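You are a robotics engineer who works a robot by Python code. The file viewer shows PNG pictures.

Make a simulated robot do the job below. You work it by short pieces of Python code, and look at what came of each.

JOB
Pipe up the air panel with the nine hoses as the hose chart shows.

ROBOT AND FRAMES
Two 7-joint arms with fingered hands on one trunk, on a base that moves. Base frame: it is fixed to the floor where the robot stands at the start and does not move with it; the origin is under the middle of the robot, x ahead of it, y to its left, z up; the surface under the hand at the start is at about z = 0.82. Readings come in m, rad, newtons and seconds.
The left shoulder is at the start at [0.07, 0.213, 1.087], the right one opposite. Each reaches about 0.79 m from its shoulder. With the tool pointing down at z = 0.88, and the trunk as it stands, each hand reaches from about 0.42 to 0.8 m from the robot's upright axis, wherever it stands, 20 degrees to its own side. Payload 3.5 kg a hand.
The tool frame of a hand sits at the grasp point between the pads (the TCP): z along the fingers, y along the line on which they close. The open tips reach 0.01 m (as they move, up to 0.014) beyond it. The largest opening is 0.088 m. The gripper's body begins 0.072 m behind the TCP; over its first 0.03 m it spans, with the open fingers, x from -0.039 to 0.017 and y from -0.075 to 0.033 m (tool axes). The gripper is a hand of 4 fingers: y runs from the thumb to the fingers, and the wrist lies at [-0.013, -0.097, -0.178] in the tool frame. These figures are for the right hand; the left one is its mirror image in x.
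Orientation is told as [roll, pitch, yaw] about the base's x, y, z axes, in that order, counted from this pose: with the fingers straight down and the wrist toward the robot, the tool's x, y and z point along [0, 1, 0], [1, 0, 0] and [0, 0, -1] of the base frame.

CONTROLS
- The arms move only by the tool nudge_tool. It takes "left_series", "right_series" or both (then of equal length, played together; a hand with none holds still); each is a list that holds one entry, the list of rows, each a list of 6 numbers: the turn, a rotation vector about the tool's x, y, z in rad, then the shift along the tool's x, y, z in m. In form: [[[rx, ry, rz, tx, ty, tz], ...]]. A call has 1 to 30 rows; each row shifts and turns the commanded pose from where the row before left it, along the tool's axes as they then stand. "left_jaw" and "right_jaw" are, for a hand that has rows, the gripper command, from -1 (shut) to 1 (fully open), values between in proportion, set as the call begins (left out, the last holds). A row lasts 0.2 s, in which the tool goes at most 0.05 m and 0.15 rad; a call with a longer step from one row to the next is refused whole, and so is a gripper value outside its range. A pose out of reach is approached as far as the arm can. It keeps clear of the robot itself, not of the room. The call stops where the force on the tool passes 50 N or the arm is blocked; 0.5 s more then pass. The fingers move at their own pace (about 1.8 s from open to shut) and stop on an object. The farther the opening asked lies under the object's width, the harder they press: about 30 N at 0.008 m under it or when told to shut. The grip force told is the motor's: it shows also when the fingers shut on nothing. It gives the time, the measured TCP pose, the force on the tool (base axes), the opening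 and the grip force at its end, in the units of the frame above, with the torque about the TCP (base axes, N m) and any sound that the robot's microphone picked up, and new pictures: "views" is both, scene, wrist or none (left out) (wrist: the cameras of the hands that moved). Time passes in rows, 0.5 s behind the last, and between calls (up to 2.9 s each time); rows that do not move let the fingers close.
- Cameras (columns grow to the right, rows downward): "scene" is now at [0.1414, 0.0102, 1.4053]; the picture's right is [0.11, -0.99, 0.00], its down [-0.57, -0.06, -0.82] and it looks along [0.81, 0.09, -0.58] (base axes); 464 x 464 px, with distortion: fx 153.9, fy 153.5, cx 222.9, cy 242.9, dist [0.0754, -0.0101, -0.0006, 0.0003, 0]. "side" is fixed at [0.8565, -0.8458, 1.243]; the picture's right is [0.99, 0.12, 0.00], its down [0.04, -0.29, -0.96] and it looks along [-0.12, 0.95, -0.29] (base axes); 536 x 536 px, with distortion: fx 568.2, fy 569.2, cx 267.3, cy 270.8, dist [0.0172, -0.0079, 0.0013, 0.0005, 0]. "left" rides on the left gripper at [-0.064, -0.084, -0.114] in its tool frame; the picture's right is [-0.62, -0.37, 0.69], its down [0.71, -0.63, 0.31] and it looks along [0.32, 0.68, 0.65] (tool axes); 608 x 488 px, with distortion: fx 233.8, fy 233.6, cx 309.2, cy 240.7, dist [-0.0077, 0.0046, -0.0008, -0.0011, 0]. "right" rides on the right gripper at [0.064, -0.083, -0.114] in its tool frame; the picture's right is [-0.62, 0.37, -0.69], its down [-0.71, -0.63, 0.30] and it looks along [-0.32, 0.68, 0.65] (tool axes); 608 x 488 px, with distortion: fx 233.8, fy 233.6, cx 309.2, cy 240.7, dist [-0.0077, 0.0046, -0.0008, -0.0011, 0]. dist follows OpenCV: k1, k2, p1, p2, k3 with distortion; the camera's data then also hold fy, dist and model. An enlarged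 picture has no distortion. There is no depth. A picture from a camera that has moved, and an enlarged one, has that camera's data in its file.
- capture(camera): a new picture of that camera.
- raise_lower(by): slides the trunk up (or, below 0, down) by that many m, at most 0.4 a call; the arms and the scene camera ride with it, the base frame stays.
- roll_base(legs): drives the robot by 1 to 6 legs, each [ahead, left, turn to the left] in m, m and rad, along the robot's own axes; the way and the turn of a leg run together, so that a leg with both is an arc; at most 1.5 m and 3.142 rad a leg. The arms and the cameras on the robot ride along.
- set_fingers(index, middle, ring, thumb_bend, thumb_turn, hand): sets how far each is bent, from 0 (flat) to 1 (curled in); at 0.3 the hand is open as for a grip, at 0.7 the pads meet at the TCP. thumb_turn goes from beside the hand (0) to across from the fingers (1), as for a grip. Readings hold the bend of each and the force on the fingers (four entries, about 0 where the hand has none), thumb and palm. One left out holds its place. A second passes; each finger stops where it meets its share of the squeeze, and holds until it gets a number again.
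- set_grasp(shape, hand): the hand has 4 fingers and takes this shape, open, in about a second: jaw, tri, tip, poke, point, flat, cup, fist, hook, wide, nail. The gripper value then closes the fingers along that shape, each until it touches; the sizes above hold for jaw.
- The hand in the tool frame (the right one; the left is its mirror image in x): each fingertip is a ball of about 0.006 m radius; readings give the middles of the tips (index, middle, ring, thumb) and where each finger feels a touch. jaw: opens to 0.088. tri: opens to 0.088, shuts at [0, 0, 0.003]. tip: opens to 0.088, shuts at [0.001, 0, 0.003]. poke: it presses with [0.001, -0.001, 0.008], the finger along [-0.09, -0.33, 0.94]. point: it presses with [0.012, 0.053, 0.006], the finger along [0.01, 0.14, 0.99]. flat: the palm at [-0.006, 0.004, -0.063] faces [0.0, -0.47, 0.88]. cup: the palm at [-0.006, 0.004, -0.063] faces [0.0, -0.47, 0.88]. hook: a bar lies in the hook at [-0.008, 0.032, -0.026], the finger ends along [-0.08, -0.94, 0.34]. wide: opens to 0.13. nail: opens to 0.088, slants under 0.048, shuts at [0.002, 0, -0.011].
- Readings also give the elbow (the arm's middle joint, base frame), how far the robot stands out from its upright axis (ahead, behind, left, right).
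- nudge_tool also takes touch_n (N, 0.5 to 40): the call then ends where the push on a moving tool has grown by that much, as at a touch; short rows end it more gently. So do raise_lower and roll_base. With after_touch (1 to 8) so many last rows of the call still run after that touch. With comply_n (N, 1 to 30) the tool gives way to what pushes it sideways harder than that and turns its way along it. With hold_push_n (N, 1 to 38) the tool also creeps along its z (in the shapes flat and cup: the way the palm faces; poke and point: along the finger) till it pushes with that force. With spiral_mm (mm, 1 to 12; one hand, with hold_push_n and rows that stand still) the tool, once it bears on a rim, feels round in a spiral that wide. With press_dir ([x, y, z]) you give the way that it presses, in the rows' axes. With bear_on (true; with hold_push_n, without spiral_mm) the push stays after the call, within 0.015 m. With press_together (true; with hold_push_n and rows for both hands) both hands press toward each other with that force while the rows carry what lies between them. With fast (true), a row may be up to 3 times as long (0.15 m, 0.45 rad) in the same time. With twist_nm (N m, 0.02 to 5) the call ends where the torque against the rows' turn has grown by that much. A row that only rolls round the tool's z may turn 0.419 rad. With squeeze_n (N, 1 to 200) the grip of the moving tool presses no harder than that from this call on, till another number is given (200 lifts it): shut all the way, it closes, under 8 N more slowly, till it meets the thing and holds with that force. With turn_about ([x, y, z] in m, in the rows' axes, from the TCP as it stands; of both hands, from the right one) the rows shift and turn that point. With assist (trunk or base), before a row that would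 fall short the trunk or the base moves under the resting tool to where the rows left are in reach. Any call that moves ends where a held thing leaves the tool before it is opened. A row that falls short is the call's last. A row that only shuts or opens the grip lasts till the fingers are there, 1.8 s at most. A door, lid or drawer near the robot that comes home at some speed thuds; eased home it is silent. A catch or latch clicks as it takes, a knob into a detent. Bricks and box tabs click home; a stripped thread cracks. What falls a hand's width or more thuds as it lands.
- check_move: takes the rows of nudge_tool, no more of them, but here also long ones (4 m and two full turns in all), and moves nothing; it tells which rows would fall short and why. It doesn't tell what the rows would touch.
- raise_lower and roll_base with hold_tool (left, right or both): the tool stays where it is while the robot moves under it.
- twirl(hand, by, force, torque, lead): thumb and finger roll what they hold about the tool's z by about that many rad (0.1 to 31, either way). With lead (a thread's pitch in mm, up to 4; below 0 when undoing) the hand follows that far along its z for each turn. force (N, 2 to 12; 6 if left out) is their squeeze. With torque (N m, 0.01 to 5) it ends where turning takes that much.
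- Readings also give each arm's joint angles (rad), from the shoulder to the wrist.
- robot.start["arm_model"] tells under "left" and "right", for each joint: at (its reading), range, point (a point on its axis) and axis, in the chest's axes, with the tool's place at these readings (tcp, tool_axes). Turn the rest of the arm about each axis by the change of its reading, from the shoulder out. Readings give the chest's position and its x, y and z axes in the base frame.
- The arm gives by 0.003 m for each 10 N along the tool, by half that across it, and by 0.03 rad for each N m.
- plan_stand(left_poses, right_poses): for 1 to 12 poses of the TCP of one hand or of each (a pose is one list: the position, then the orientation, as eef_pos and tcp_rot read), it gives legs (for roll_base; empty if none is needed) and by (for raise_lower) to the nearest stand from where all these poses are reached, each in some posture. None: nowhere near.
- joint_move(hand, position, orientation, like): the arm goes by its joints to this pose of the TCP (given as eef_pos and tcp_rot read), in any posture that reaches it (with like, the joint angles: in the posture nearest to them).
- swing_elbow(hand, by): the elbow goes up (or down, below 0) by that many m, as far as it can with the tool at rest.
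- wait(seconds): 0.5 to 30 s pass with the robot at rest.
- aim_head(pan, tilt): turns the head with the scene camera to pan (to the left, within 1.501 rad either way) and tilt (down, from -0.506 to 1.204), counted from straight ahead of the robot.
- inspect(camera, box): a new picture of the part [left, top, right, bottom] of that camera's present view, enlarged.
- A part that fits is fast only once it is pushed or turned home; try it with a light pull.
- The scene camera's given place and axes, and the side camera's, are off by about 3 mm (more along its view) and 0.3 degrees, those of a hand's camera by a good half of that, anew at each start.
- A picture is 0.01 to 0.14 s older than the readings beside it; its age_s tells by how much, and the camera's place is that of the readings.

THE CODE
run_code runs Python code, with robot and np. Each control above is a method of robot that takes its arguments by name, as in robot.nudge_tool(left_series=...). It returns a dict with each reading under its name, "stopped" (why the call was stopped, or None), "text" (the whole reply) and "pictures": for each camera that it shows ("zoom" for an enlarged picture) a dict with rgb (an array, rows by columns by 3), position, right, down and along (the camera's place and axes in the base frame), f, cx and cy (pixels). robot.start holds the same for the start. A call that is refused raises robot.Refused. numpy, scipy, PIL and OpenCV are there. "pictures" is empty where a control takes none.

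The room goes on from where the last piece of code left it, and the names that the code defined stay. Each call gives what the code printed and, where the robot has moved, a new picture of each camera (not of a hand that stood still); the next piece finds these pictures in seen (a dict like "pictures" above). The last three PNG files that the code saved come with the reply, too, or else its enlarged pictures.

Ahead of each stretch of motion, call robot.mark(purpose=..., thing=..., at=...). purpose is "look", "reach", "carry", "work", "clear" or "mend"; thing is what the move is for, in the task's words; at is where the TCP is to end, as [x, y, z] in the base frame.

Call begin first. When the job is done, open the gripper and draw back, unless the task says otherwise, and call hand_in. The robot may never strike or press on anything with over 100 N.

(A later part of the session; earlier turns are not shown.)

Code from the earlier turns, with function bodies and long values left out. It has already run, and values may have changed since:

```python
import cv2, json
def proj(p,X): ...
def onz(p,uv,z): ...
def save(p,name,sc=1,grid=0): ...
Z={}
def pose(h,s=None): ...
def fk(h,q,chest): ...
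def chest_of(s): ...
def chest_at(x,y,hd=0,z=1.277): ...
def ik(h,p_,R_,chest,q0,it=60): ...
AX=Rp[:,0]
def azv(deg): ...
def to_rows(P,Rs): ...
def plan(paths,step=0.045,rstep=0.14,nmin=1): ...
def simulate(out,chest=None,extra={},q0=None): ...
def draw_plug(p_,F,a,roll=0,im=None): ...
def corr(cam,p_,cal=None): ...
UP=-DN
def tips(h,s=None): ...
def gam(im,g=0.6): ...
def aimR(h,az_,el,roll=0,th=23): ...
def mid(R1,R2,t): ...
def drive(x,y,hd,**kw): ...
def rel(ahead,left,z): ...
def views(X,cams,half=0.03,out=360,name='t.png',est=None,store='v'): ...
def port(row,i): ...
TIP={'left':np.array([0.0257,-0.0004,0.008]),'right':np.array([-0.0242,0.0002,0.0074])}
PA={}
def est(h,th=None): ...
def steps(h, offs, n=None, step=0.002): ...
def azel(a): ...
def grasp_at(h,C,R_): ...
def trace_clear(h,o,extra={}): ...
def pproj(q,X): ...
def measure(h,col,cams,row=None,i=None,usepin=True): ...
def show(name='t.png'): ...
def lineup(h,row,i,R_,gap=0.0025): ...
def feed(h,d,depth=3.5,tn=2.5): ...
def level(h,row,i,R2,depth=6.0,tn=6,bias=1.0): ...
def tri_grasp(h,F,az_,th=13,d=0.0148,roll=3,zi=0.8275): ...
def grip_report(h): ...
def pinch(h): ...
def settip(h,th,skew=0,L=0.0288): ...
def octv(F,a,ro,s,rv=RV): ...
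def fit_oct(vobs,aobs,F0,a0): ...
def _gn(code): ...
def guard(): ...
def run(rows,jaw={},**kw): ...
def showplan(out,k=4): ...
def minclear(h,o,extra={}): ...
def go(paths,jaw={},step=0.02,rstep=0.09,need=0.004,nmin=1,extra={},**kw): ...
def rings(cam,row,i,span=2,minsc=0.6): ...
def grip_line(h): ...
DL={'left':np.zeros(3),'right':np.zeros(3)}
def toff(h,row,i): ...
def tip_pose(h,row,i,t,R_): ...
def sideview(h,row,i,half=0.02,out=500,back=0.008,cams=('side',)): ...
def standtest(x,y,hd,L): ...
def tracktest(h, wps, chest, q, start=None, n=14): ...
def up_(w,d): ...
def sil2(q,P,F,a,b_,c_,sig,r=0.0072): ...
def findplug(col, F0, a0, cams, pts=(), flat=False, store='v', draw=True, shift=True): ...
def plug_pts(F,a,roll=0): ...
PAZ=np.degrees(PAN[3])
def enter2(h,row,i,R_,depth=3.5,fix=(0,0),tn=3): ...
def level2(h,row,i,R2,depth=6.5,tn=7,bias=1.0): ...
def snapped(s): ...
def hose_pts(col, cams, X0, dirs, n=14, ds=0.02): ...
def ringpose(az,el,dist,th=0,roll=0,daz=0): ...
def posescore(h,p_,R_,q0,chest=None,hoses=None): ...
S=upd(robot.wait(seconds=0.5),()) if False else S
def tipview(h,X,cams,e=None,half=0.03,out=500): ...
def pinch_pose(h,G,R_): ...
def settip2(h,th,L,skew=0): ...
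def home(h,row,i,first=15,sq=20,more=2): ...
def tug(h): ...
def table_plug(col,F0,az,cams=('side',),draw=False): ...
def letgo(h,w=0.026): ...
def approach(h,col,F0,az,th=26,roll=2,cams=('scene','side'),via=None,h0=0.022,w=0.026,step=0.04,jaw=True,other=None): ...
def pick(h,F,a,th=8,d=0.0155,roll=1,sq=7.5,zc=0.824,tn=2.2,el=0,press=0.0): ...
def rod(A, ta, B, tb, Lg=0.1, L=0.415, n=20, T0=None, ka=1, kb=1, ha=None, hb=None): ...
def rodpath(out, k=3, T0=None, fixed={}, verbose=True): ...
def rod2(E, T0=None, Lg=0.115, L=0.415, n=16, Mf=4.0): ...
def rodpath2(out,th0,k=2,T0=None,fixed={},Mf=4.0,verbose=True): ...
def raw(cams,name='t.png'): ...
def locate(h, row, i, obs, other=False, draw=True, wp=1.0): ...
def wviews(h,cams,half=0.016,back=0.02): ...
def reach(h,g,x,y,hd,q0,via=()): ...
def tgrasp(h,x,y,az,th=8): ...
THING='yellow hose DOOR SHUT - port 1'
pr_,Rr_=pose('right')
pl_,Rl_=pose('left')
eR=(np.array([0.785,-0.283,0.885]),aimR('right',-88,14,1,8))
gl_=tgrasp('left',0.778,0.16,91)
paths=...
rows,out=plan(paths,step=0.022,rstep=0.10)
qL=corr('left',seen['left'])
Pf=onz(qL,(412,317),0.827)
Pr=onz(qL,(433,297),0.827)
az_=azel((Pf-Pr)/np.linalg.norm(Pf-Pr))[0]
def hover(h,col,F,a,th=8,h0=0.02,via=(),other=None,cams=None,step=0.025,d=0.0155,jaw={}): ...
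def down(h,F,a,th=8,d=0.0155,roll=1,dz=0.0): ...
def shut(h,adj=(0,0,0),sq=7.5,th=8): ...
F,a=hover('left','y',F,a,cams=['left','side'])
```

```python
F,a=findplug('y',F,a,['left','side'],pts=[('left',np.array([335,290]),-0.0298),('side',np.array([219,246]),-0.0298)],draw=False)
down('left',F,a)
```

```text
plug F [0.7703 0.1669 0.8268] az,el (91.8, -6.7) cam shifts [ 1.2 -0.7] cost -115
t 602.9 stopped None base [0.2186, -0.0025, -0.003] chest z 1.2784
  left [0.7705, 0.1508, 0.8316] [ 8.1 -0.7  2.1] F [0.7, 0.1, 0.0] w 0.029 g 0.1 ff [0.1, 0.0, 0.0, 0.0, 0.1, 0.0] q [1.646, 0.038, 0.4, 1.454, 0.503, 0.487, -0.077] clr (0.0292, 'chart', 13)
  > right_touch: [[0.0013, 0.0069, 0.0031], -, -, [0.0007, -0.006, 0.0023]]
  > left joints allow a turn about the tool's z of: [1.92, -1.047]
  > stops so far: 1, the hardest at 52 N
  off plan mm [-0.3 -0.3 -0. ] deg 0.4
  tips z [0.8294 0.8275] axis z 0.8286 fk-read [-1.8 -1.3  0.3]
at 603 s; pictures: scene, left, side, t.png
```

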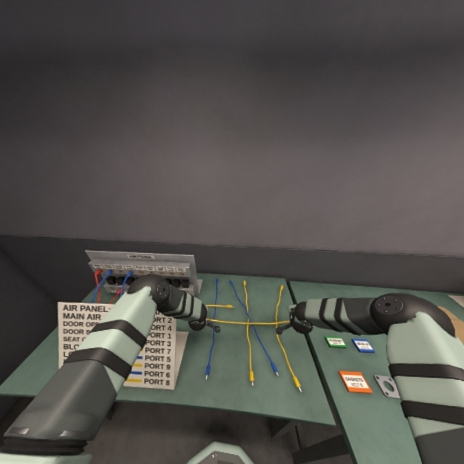

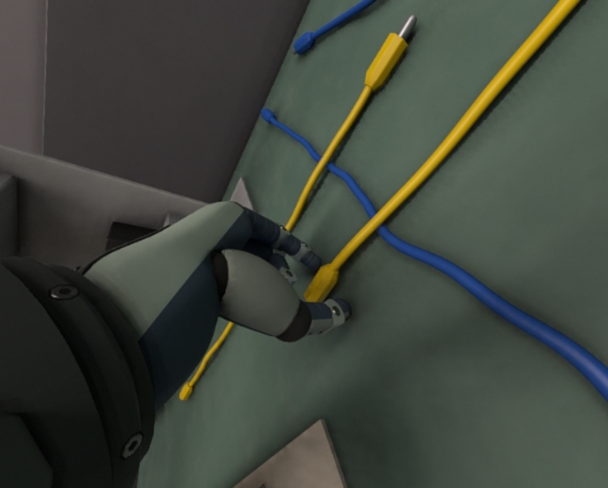

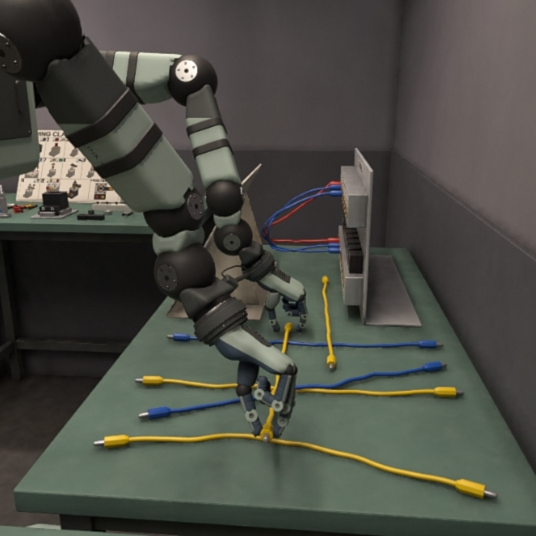

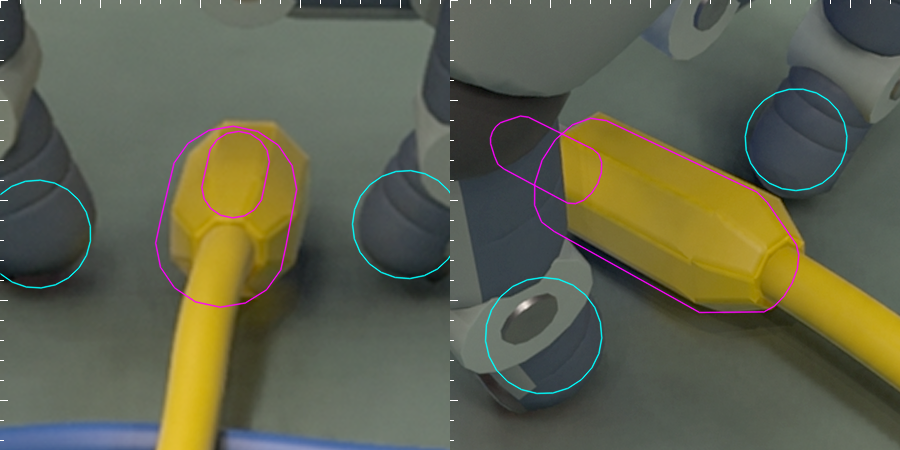

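```python
shut('left')
```

```text
t 605.0 stopped None base [0.2186, -0.0025, -0.003] chest z 1.2784
  left [0.7702, 0.151, 0.8317] [ 8.1 -0.7  2.1] F [-0.1, -0.3, 0.0] w 0.0083 g 7.8 ff [7.9, 0.0, 0.0, 0.0, 7.8, 0.0] q [1.648, 0.038, 0.4, 1.456, 0.503, 0.487, -0.079] clr (0.0295, 'chart', 13)
  > left_mean force: [-0.04, 0.04, 0.22]
  > left_touch: [[-0.0009, 0.0069, 0.0026], -, -, [-0.0004, -0.0071, 0.0035]]
  > right_mean force: [-0.09, -0.05, -0.34]
  > right_touch: [[0.0012, 0.0066, 0.0032], -, -, [0.0008, -0.0064, 0.002]]
  > left joints allow a turn about the tool's z of: [1.92, -1.047]
  > stops so far: 1, the hardest at 52 N
 tips [[-1.3, 9.9, 3.2], [7.3, -2.2, -47.2], [0.1, -11.1, 2.2]] touch [[-0.9, 6.9, 2.6], None, [-0.4, -7.1, 3.5]]
  tips z [0.8285 0.8294]
at 605 s; pictures: scene, left, side, t.png
```

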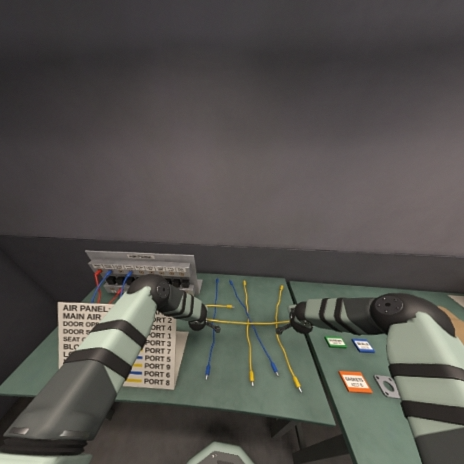

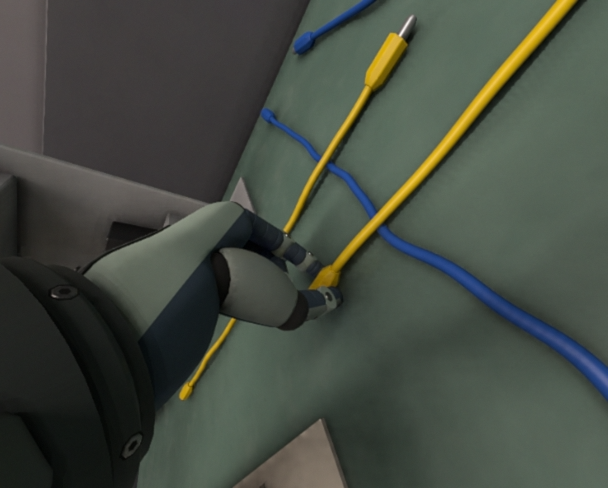

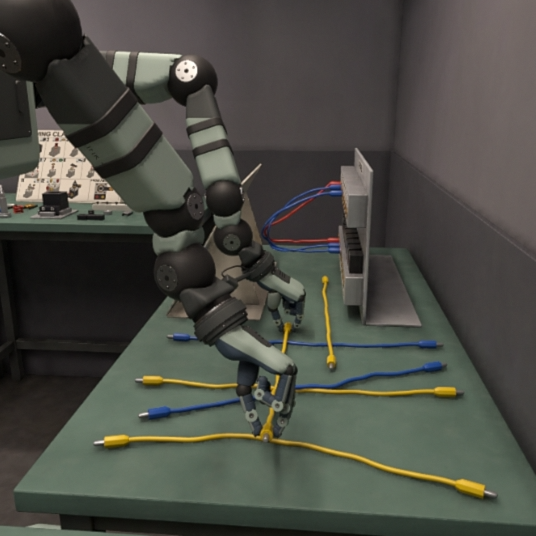

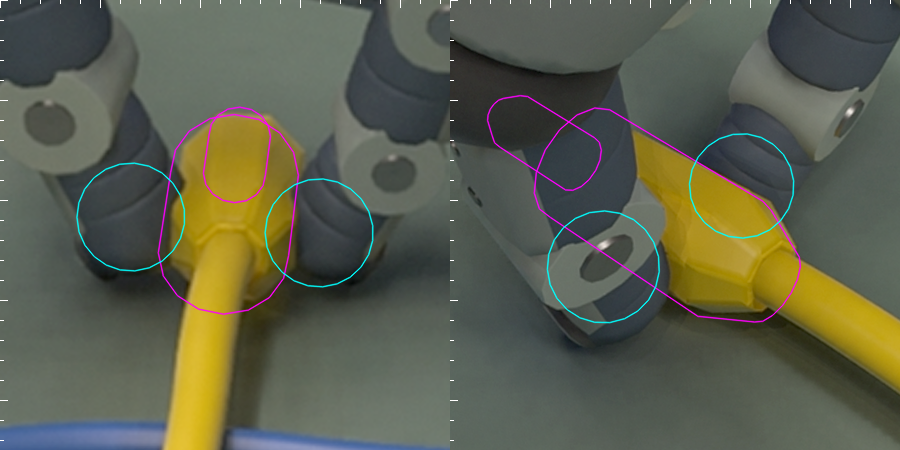

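```python
pl_,Rl_=pose('left'); pr_,Rr_=pose('right')
tL=(rel(0.51,0.17,1.23),aimR('left',60,27,5,8)); tR=(rel(0.51,-0.18,1.23),aimR('right',-60,27,5,8))
paths={'left':[(pl_+[0,-0.003,0.03],Rl_),(np.array([0.77,0.13,1.0]),mid(Rl_,tL[1],0.5)),(np.array([0.752,0.14,1.14]),mid(Rl_,tL[1],0.85)),tL],
       'right':[(pr_+[0,0.012,0.025],Rr_),(np.array([0.77,-0.245,1.02]),mid(Rr_,tR[1],0.5)),(np.array([0.752,-0.215,1.145]),mid(Rr_,tR[1],0.85)),tR]}
rows,out=plan(paths,step=0.035,rstep=0.10); simulate(out)
print('span',np.linalg.norm(out['left'][0]-out['right'][0],axis=1).round(3)); trace_clear('left',out['left'])
def endq(out):
    r={}
    for h in out:
        q=np.array(S[h+'_joint angles'])
        for p_,R_ in zip(*out[h]): q,e=ik(h,p_,R_,chest_of(S),q)
        r[h]=q
    return r
qs_=endq(out)
for bx,by in ((0.29,0.53),(0.27,0.58)):
    ch_=chest_at(bx,by); print(bx,by)
    tracktest('right',[(np.array([0.812,0.51,1.125]),aimR('right',-22,0,7,23)),pinch_pose('right',port('U',3)-AX*0.037,aimR('right',PAZ,0,8,18)),pinch_pose('right',port('U',3)-AX*0.0155,aimR('right',PAZ,0,8,28))],ch_,qs_['right'])
    tracktest('left',[(np.array([0.785,0.66,1.30]),aimR('left',22,0,8,40)),(np.array([0.80,0.72,1.18]),aimR('left',20,0,9,28)),(np.array([0.815,0.735,1.04]),aimR('left',10,0,10,20)),(np.array([0.815,0.70,0.895]),aimR('left',0,0,9,16)),pinch_pose('left',port('L',1)-AX*0.035-UP*0.012,aimR('left',PAZ,0,9,16)),pinch_pose('left',port('L',1)-AX*0.0155,aimR('left',PAZ,0,9,24))],ch_,qs_['left'])
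```

```text
sim left n 14 err 0.0002 clear (0.0273, 'chart', 13) limit margin 0.11 q [ 2.86  0.22  0.5   2.18  0.6   0.15 -0.67]
 sim right n 14 err 0.0002 clear (0.0828, 'table', 28) limit margin 0.23 q [ 2.74  0.42  0.71  2.17  0.85  0.2  -0.76]
 arm-arm 0.177
span [0.437 0.431 0.42  0.406 0.394 0.383 0.374 0.368 0.363 0.358 0.354 0.35  0.35  0.35  0.35 ]
left 27ch13 31ch13 35ch16 40ch16 50ch16 55ch17 59ch17 71ch17 87ch17 100ch27 115ch27 135ch27 156ch27 172ch27 180ch27
0.29 0.53
   right [78pl29 e0 m0.25] [17up25 e0 m0.55] [3up25 e0 m0.69] [ 1.93  0.28  0.73  1.62 -0.06 -0.04 -1.83]
   left [150pl28 e0 m0.03] [122pl29 e0 m0.05] [34up29 e0 m0.31] [25up25 e0 m0.72] [17lo25 e0 m0.93] [7so25 e0 m0.90] [ 1.61  0.56  0.57  1.42 -0.31 -0.25 -2.1 ]
0.27 0.58
   right [78pl29 e0 m0.25] [17up25 e0 m0.59] [3up25 e0 m0.79] [ 1.92  0.39  0.7   1.58 -0.08 -0.15 -1.91]
   left [159pl28 e0 m0.06] [122pl29 e0 m0.10] [34up29 e0 m0.38] [25up25 e0 m0.77] [17lo25 e0 m0.77] [7so25 e0 m0.77] [ 1.61  0.38  0.51  1.32 -0.37 -0.2  -1.94]
at 605 s; pictures: none, as the robot has not moved
```

```python
robot.mark(purpose='carry',thing=THING,at=[0.78,0.39,1.23])
s=go(paths,step=0.035,rstep=0.10); grip_report('left'); grip_report('right')
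ok_=all(S[h+'_width']>0.003 and S[h+'_touch'][0] is not None for h in ('left','right'))
if ok_:
    s=drive(0.27,0.57,0); grip_report('left'); grip_report('right')
def thview(h,ths=(-20,-10,0,10)):
    views(pinch(h),[h],half=0.035,out=400,name=None); L=[]; sv=(TIP[h].copy(),PA[h].copy(),DL[h].copy())
    for th_ in ths:
        settip2(h,th_,0.0295); F,a=est(h); q=Z['v_'+h]
        im=draw_plug(q,F,a,im=gam(q['rgb'],0.7)); u=proj(q,np.array([F-a*0.03,F-a*0.06])); cv2.line(im,tuple(u[0].astype(int)),tuple(u[1].astype(int)),(255,0,0),1); L.append(im)
    TIP[h],PA[h],DL[h]=sv; return np.hstack(L)
save(np.vstack([thview(h,(-10,0,10,20)) for h in ('left','right')]),'t.png')
```

```text
t 608.5 stopped None base [0.2186, -0.0025, -0.003] chest z 1.2789
  left [0.7284, 0.1667, 1.2278] [ 35.   -4.6 -32.1] F [-0.3, -0.2, -0.8] w 0.0083 g 7.7 ff [7.7, 0.0, 0.0, 0.1, 7.8, 0.0] q [2.861, 0.232, 0.518, 2.192, 0.614, 0.162, -0.667] clr (0.2664, 'chart', 16)
  right [0.729, -0.1833, 1.2293] [-35.2  -4.   32.3] F [-0.6, 0.7, -0.5] w 0.0113 g 7.3 ff [6.3, 0.1, 0.1, 0.1, 6.3, 0.0] q [2.73, 0.424, 0.726, 2.168, 0.866, 0.192, -0.77] clr (0.4351, 'chart', 16)
  > left_touch: [[0.0005, 0.0068, 0.0026], -, -, [0.0004, -0.0065, 0.0028]]
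  > right_touch: [[0.0007, 0.0072, 0.0034], -, -, [0.0014, -0.0071, 0.0015]]
  > left joints allow a turn about the tool's z of: [2.269, -1.047]
  > right joints allow a turn about the tool's z of: [1.222, -2.269]
  > stops so far: 1, the hardest at 52 N
  off plan mm [-0.7  0.7 -2.2] deg 0.2
  off plan mm [ 0.9  0.7 -0.7] deg 0.5
 tips [[-1.3, 9.9, 3.2], [7.2, -1.1, -49.0], [0.1, -11.1, 2.2]] touch [[0.5, 6.8, 2.6], None, [0.4, -6.5, 2.8]]
 tips [[1.3, 9.6, 3.2], [-6.8, -1.9, -48.9], [0.7, -10.9, 1.9]] touch [[0.7, 7.2, 3.4], None, [1.4, -7.1, 1.5]]
t 612.3 stopped None base [0.2666, 0.5732, 0.003] chest z 1.2792
  left [0.7778, 0.7437, 1.23] [ 35.1  -4.5 -31.9] F [-0.1, 0.0, 0.3] w 0.0083 g 7.1 ff [7.7, 0.0, 0.0, 0.0, 7.8, 0.0] q [2.861, 0.232, 0.52, 2.192, 0.616, 0.162, -0.667] clr (0.2634, 'chart', 16)
  right [0.7802, 0.3936, 1.2295] [-35.   -3.9  32.4] F [0.4, 0.0, -0.2] w 0.0112 g 6.9 ff [6.5, 0.0, 0.1, 0.1, 6.5, 0.0] q [2.73, 0.424, 0.726, 2.169, 0.866, 0.194, -0.768] clr (0.2515, 'chart', 16)
  > left_touch: [[0.0, 0.0064, 0.0031], -, -, [0.0, -0.0061, 0.003]]
  > right_touch: [[-0.0001, 0.0072, 0.0032], -, -, [0.0001, -0.0069, 0.0023]]
  > stops so far: 1, the hardest at 52 N
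 tips [[-1.3, 9.9, 3.2], [7.2, -1.1, -49.0], [0.1, -11.1, 2.2]] touch [[0.0, 6.4, 3.1], None, [0.0, -6.1, 3.0]]
 tips [[1.3, 9.6, 3.2], [-6.8, -1.9, -48.9], [0.3, -11.2, 2.7]] touch [[-0.1, 7.2, 3.2], None, [0.1, -6.9, 2.3]]
at 612 s; pictures: scene, right, left, side, t.png
```

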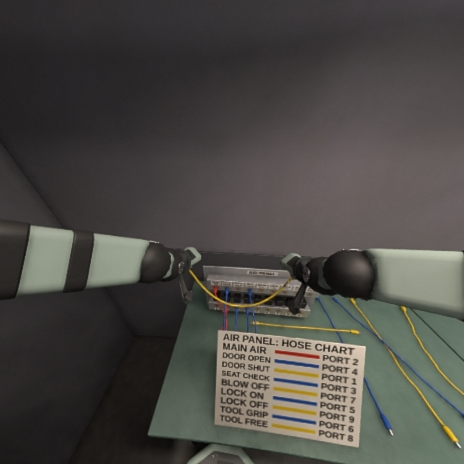

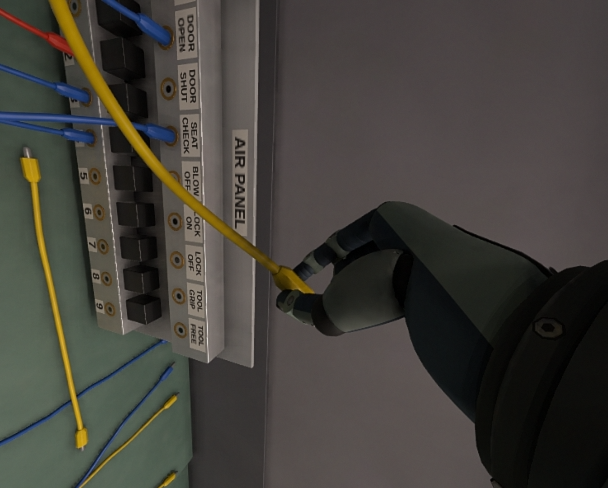

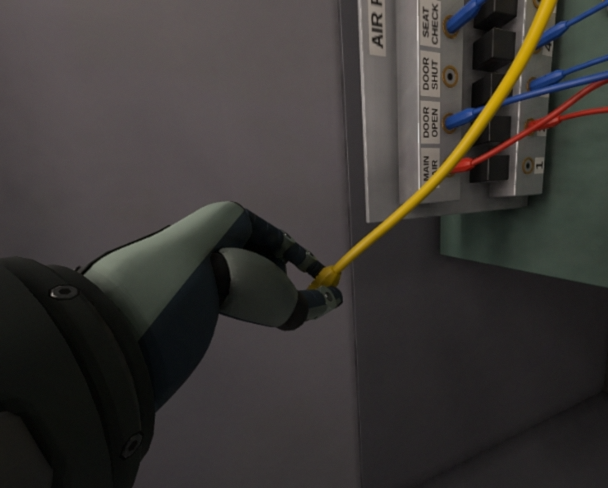

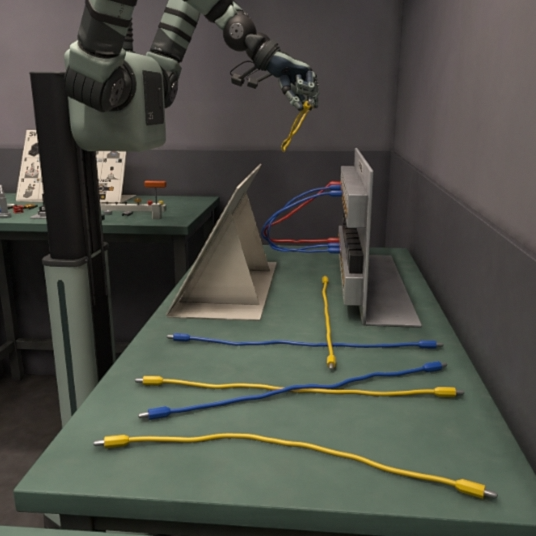

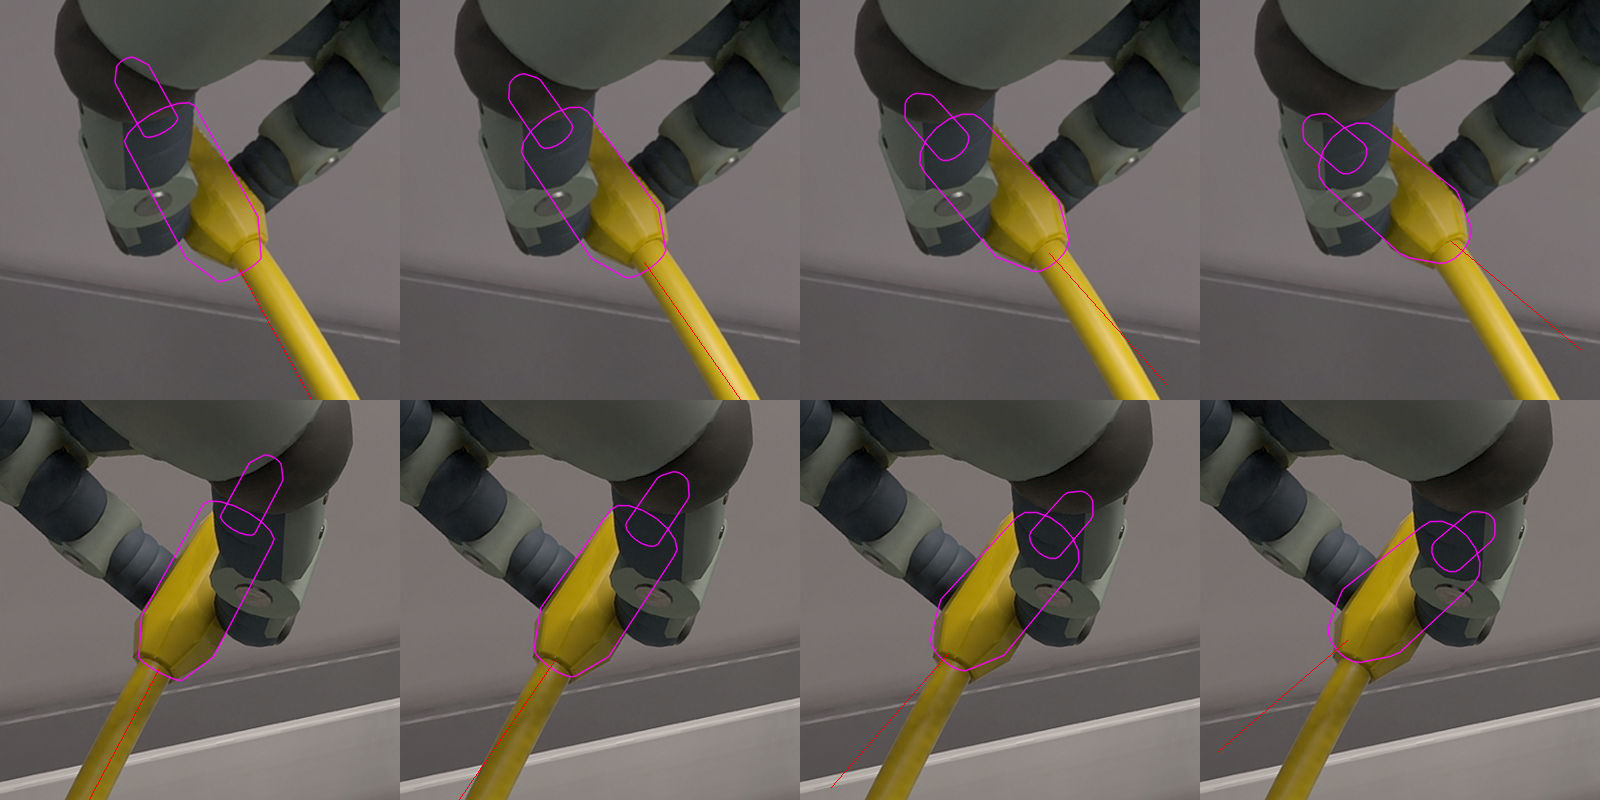

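```python
def upper_paths(h,i,th,sup=(0.788,0.097,1.297),roll=8,lean=18,saz=22,slean=40):
    o='left' if h=='right' else 'right'; sg=1 if h=='left' else -1
    settip2(h,th,0.0295); R_=aimR(h,PAZ-2*sg,0,roll,lean); g=tip_pose(h,'U',i,(-8,0,-1),R_); ph,Rh=pose(h); po,Ro=pose(o); y=port('U',i)[1]
    gs=(np.array([sup[0]+port('U',i)[0]-0.863,y-sg*sup[1],sup[2]]),aimR(o,-sg*saz,0,8,slean))
    return {h:[(np.array([g[0][0]-0.015,(y*0.55+ph[1]*0.45),1.125]),mid(Rh,R_,0.62)),(g[0]+[-0.008,0.004*sg,0.03],R_),g],o:[(po*0.5+gs[0]*0.5+[0,-0.02*sg,0.02],mid(Ro,gs[1],0.5)),gs]},R_
paths,Ri_=upper_paths('right',3,0)
rows,out=plan(paths,step=0.026,rstep=0.10); simulate(out); trace_clear('right',out['right']); res,Tl,th_e=rodpath2(out,(3,-3),k=3,Mf=7); print(robot.check_move(**{h+'_series':[v] for h,v in rows.items()})['text'][:600])
```

```text
sim right n 15 err 0.0000 clear (0.0166, 'up', 25) limit margin 0.25 q [ 1.89  0.36  0.74  1.48 -0.02 -0.36 -1.84]
 sim left n 15 err 0.0001 clear (0.1548, 'plate', 28) limit margin 0.04 q [ 2.85  0.46  0.59  2.07  0.26  0.01 -1.32]
 arm-arm 0.162
right 158pl28 154pl28 146pl28 134pl28 122pl29 110pl29 100pl29 90pl29 82pl29 75pl25 68pl25 60up25 46up25 31up25 20up25 17up25
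0 l (61.0, 32.5) th 2 ky 1 kp -6| r (-60.7, 38.2) th -3 ky 1 kp 4| mid [0.733 0.568 1.115] xmin 0.733 zmin 1.115 clear 0.078 chart
3 l (57.3, 41.8) th -6 ky -1 kp -6| r (-49.7, 35.6) th -4 ky 1 kp 5| mid [0.73  0.59  1.105] xmin 0.730 zmin 1.102 clear 0.072 chart
6 l (51.2, 47.8) th -12 ky -4 kp -6| r (-34.0, 31.3) th -4 ky 2 kp 4| mid [0.72  0.62  1.097] xmin 0.720 zmin 1.083 clear 0.060 chart
9 l (44.2, 49.1) th -12 ky -6 kp -5| r (-19.0, 27.2) th -4 ky 3 kp 4| mid [0.702 0.641 1.097] xmin 0.702 zmin 1.063 clear 0.043 chart
12 l (36.9, 50.3) th -12 ky -7 kp -1| r (-4.4, 23.3) th -4 ky 3 kp 2| mid [0.679 0.643 1.108] xmin 0.677 zmin 1.040 clear 0.018 chart
15 l (32.1, 51.2) th -12 ky -4 kp -1| r (0.5, 22.1) th -4 ky 4 kp -4| mid [0.688 0.617 1.105] xmin 0.687 zmin 1.004 clear 0.027 chart
every row is in reach
left fingertips at the last pose, as now bent (base frame): [[0.793, 0.651, 1.297], [0.761, 0.658, 1.34], [0.766, 0.664, 1.353], [0.786, 0.671, 1.296]]
right fingertips at the last pose, as now bent (base frame): [[0.828, 0.572, 1.025], [0.82, 0.553, 1.074], [0.833, 0.55, 1.085], [0.83, 0.551, 1.023]]
at 612 s; pictures: scene, side
```

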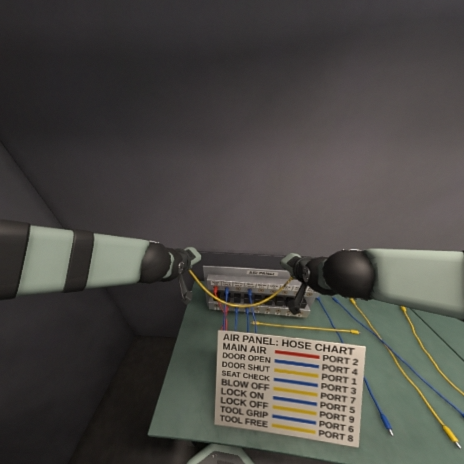

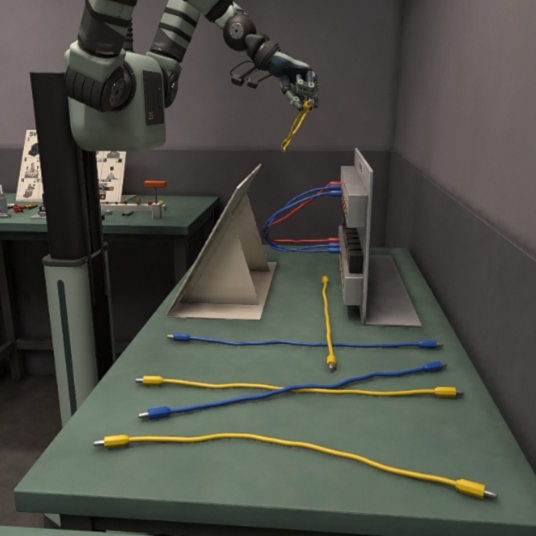

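```python
robot.mark(purpose='carry',thing=THING,at=paths['right'][-1][0].tolist())
s=go(paths,step=0.026,rstep=0.10); grip_report('left'); grip_report('right')
sideview('right','U',3,cams=('side','right','left'),back=0.018,half=0.03); raw(('side','right','left'),'a.png'); wviews('right',('right','left'),half=0.018)
```

```text
t 616.3 stopped None base [0.2666, 0.5732, 0.003] chest z 1.2777
  right [0.8286, 0.5625, 1.0284] [-18.2  -7.8  93.7] F [-1.8, 0.0, 0.0] w 0.0112 g 7.0 ff [6.1, 0.0, 0.1, 0.0, 6.2, 0.1] q [1.915, 0.36, 0.717, 1.508, -0.037, -0.347, -1.822] clr (0.0888, 'plate', 16)
  left [0.7882, 0.662, 1.2994] [ 40.2  -8.2 -68.2] F [-0.1, -0.2, 0.5] w 0.0075 g 7.2 ff [7.3, 0.0, 0.0, 0.1, 7.6, 0.0] q [2.705, 0.623, 0.878, 2.077, 0.532, 0.033, -1.398] clr (0.3153, 'chart', 16)
  > left_touch: [[0.0005, 0.0067, 0.0036], -, -, [-0.0001, -0.0065, 0.0036]]
  > right_touch: [[0.0007, 0.0065, 0.003], -, -, [0.0007, -0.0069, 0.0026]]
  > left joints allow a turn about the tool's z of: [2.094, -2.094]
  > right joints allow a turn about the tool's z of: [3.142, -1.92]
  > stops so far: 1, the hardest at 52 N
  off plan mm [0.9 1.4 4.3] deg 0.3
  off plan mm [-1.1  3.   2.4] deg 0.3
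 tips [[-1.3, 9.9, 3.2], [7.2, -1.1, -49.0], [0.7, -10.9, 3.7]] touch [[0.5, 6.7, 3.6], None, [-0.1, -6.5, 3.6]]
 tips [[1.8, 11.2, 3.3], [-6.8, -1.9, -48.9], [1.6, -11.4, 1.6]] touch [[0.7, 6.5, 3.0], None, [0.7, -6.9, 2.6]]
at 616 s; pictures: scene, right, left, side, t.png, a.png, w.png
```

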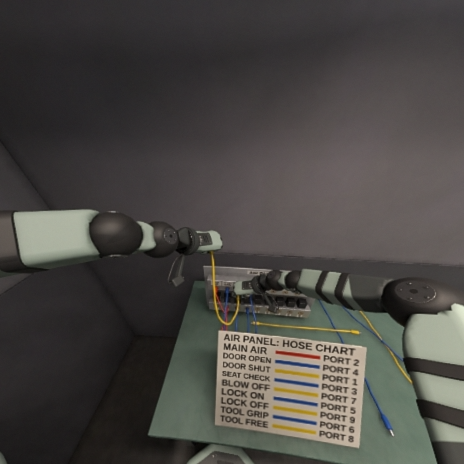

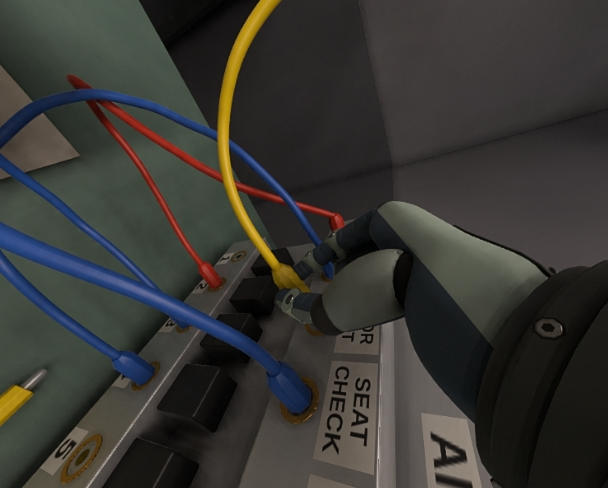

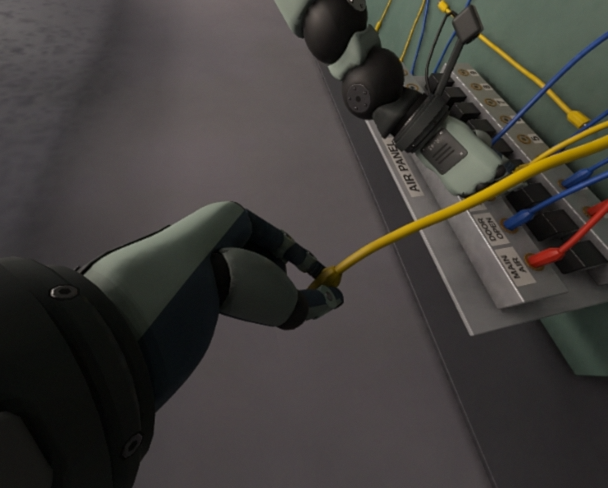

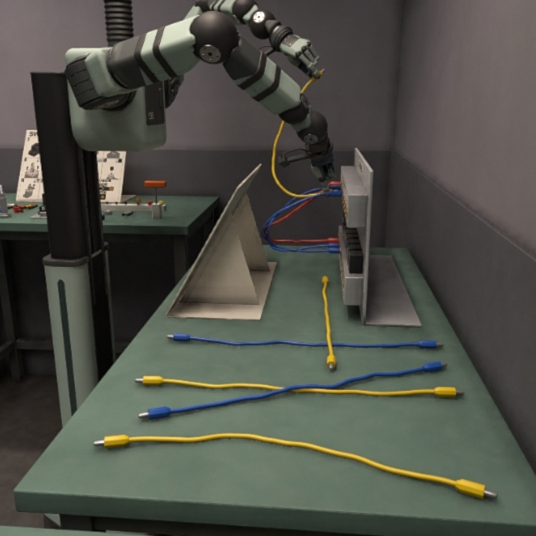

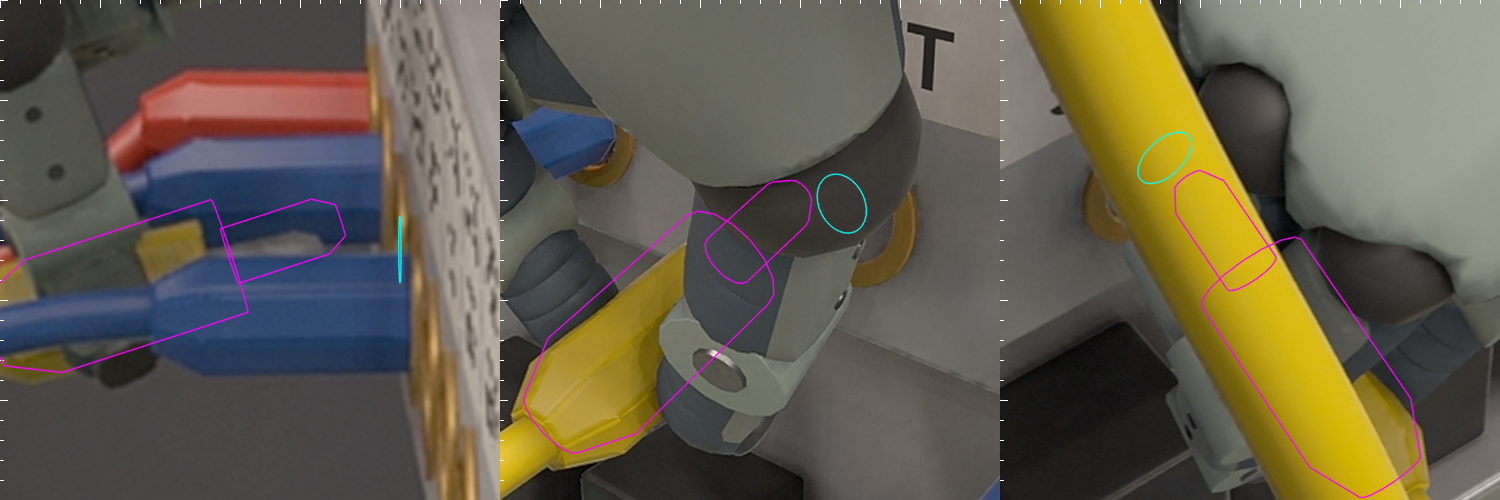

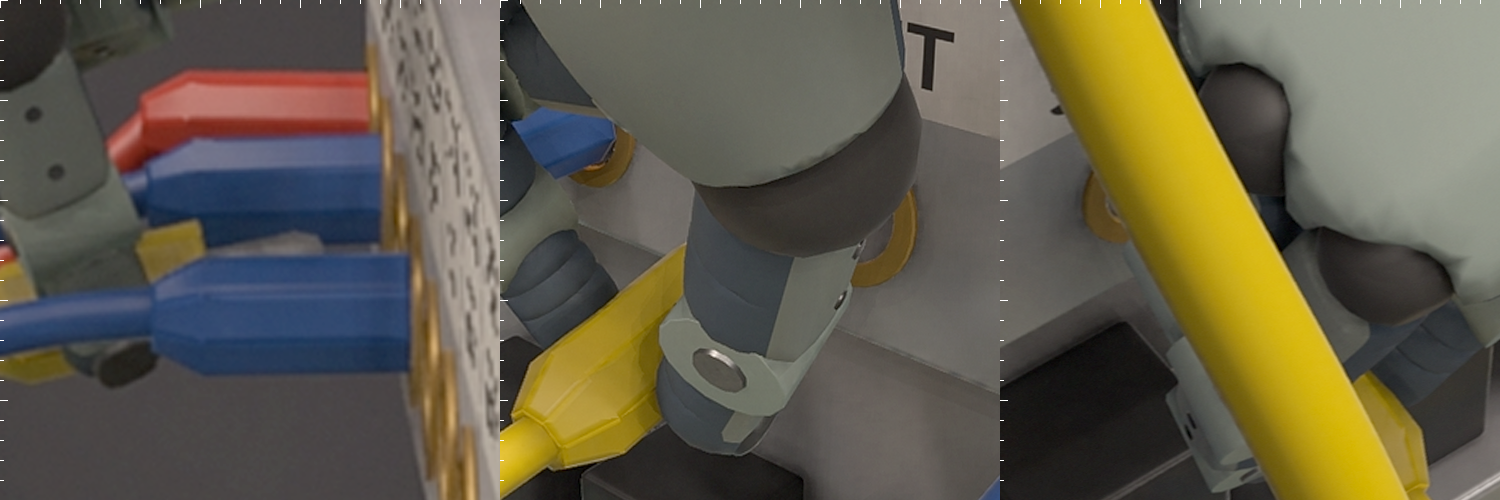

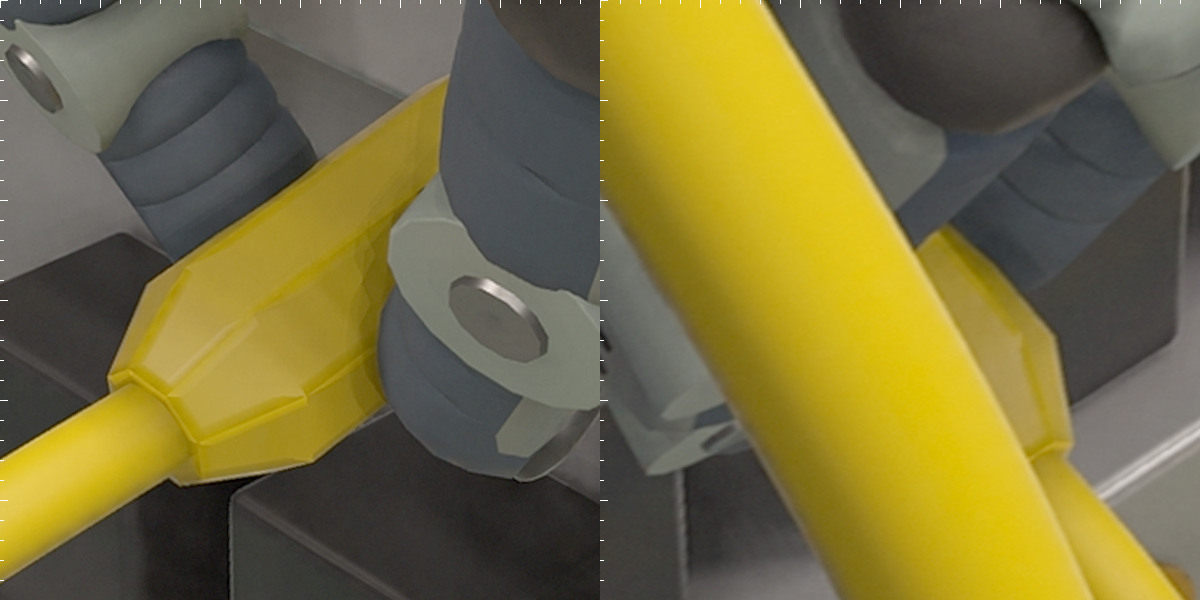

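```python
locate('right','U',3,[('side',(326,257),0.014),('side',(210,279),0),('side',((207,247),(300,231)),'dir'),('w_right',(157,428),-0.0298),('w_right',((147,286),(447,74)),'dir'),('w_right',((250,312),(400,205)),'dir'),('w_left',((345,226),(456,336)),'dir')][:-1],other=True)
```

```text
rings right U4(-0.2,0.2|0.68) L1(-1.2,1.6|0.75) L4(-0.2,2.2|0.66) L5(0.6,1.6|0.65)
 rings left U2(1.0,-0.8|0.65) L5(0.8,-2.2|0.62)
right F_tool [-12.4   0.    5.5] tip_tool [-26.3   0.6   7.6] theta 8.4  skew 2.5
  chi 2.6 hand offset [-0.5 -0.1  0.3] grip centre behind front 13.9 tip sd [0.3 1.1 0.4]
tip to port (in, left, up) mm [-8.9  2.9 -1.5] plug yaw 3.2 pitch 10.1
at 616 s; pictures: t.png
```

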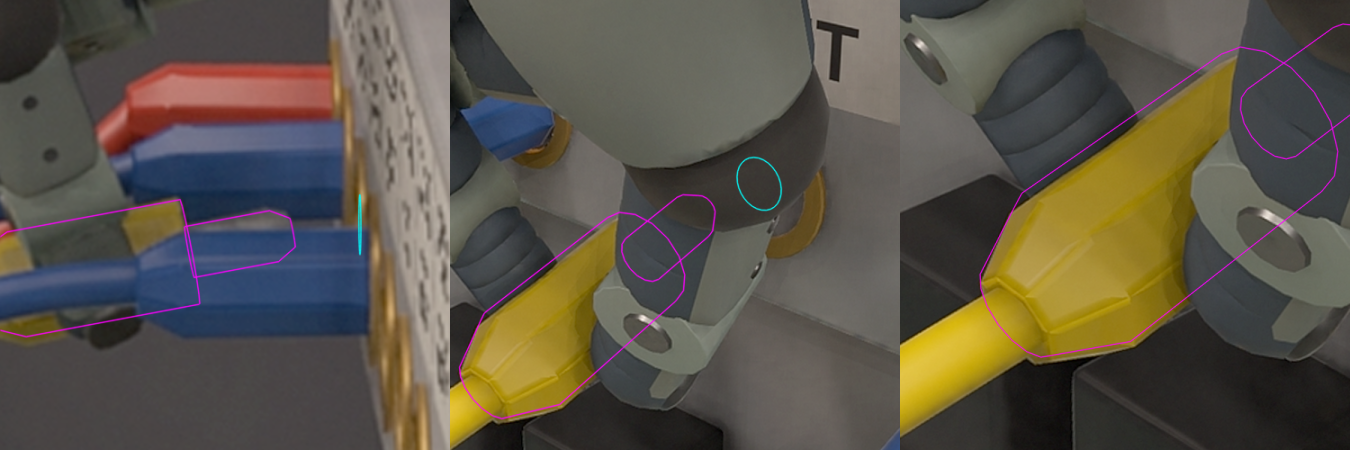

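```python
Ri_=aimR('right',PAZ,0,8,18)
enter2('right','U',3,Ri_,fix=(0.4,0))
sideview('right','U',3,cams=('side','right'),back=0.012,half=0.025)
```

```text
t 617.1 stopped None base [0.2666, 0.5732, 0.003] chest z 1.2777
  right [0.8361, 0.5604, 1.0278] [-18.   -7.8  92. ] F [0.3, -1.0, -0.8] w 0.0112 g 7.7 ff [6.1, 0.0, 0.0, 0.0, 6.2, 0.0] q [1.913, 0.358, 0.723, 1.494, -0.03, -0.337, -1.801] clr (0.0872, 'plate', 16)
  > left_touch: [[0.0003, 0.0069, 0.0032], -, -, [0.0002, -0.007, 0.0029]]
  > right_touch: [[0.0003, 0.0073, 0.0035], -, -, [0.001, -0.0065, 0.0019]]
  > right joints allow a turn about the tool's z of: [2.967, -1.92]
  > stops so far: 1, the hardest at 52 N
  off plan mm [ 1.1 -0.7 -2.1] deg 0.3
tip to port (in, left, up) mm [-1.5 -0.2 -2.2] plug yaw 1.5 pitch 9.8
t 618.6 stopped None base [0.2666, 0.5732, 0.003] chest z 1.2777
  right [0.8397, 0.5609, 1.0308] [-18.   -7.8  92.1] F [-0.7, 0.3, -0.8] w 0.0113 g 7.5 ff [6.1, 0.0, 0.1, 0.0, 6.2, 0.0] q [1.911, 0.349, 0.724, 1.471, -0.028, -0.354, -1.794] clr (0.0844, 'plate', 16)
  > left_touch: [[0.0, 0.0068, 0.0034], -, -, [-0.0005, -0.0068, 0.0029]]
  > right_touch: [[0.002, 0.0072, 0.0029], -, -, [0.0015, -0.0072, 0.0023]]
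  > right joints allow a turn about the tool's z of: [2.967, -2.094]
  > stops so far: 1, the hardest at 52 N
tip to port (in, left, up) mm [2.2 0.2 0.8] plug yaw 1.5 pitch 9.8
 tips [[1.8, 11.2, 3.3], [-6.8, -1.9, -48.9], [1.6, -11.4, 1.6]] touch [[2.0, 7.2, 2.9], None, [1.5, -7.2, 2.3]]
at 619 s; pictures: scene, right, side, t.png
```

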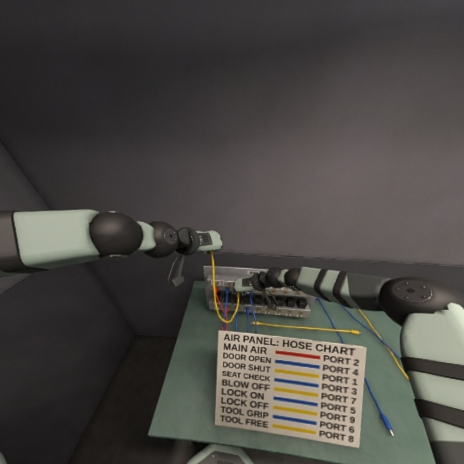

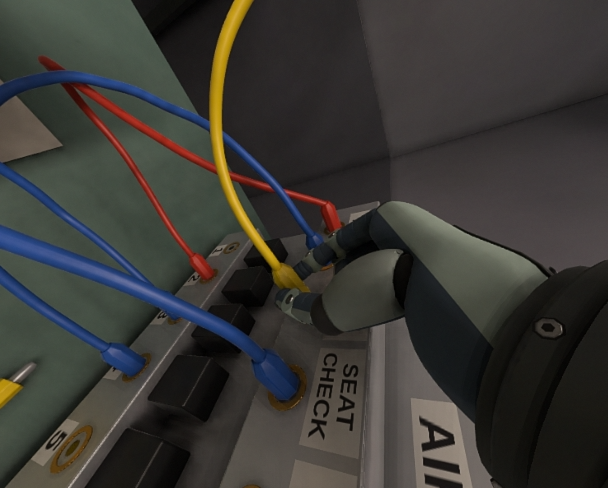

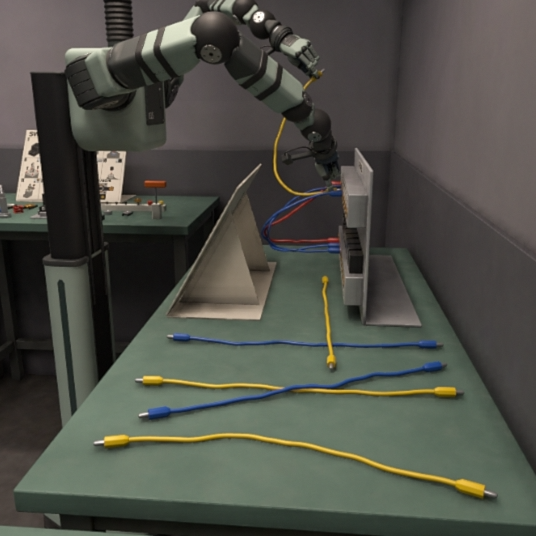

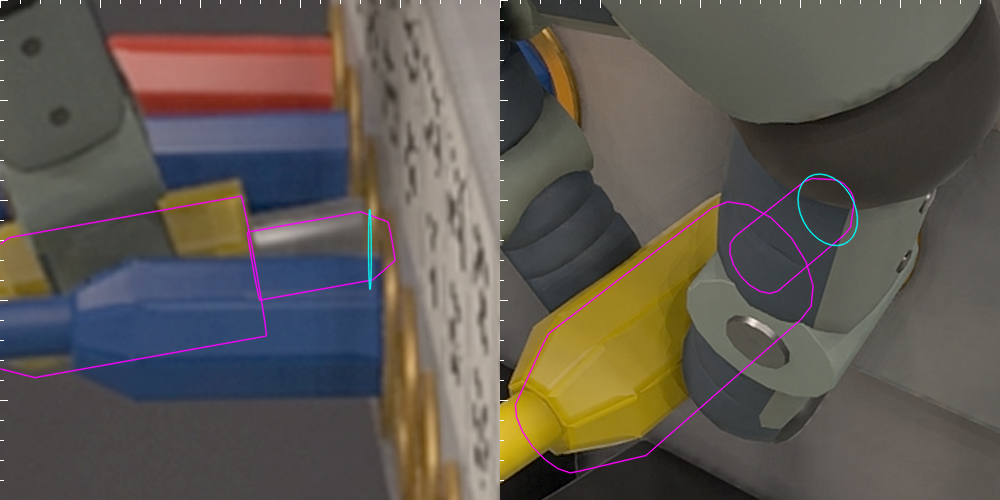

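```python
run(steps('right',[(0.2,0,-1.8),(2.2,0,0.1)],step=0.0016),touch_n=3); toff('right','U',3); grip_report('right')
sideview('right','U',3,cams=('side',),back=0.012,half=0.025)
```

```text
t 619.8 stopped None base [0.2666, 0.5732, 0.003] chest z 1.2798
  right [0.841, 0.5614, 1.0295] [-18.   -7.8  92.1] F [-1.9, -0.8, -0.1] w 0.0113 g 7.1 ff [6.2, 0.0, 0.0, 0.0, 6.3, 0.0] q [1.902, 0.342, 0.724, 1.457, -0.033, -0.36, -1.794] clr (0.0831, 'plate', 16)
  > left_touch: [[0.0001, 0.007, 0.0025], -, -, [0.0005, -0.0072, 0.0025]]
  > right_touch: [[0.0028, 0.0061, 0.0029], -, -, [0.0007, -0.0065, 0.0024]]
  > right joints allow a turn about the tool's z of: [2.967, -2.793]
  > stops so far: 1, the hardest at 52 N
tip to port (in, left, up) mm [ 3.5  0.6 -0.5] plug yaw 1.5 pitch 9.8
 tips [[1.8, 11.2, 3.3], [-6.8, -1.9, -48.9], [1.6, -11.4, 1.6]] touch [[2.8, 6.1, 2.9], None, [0.7, -6.5, 2.4]]
at 620 s; pictures: scene, side, t.png
```

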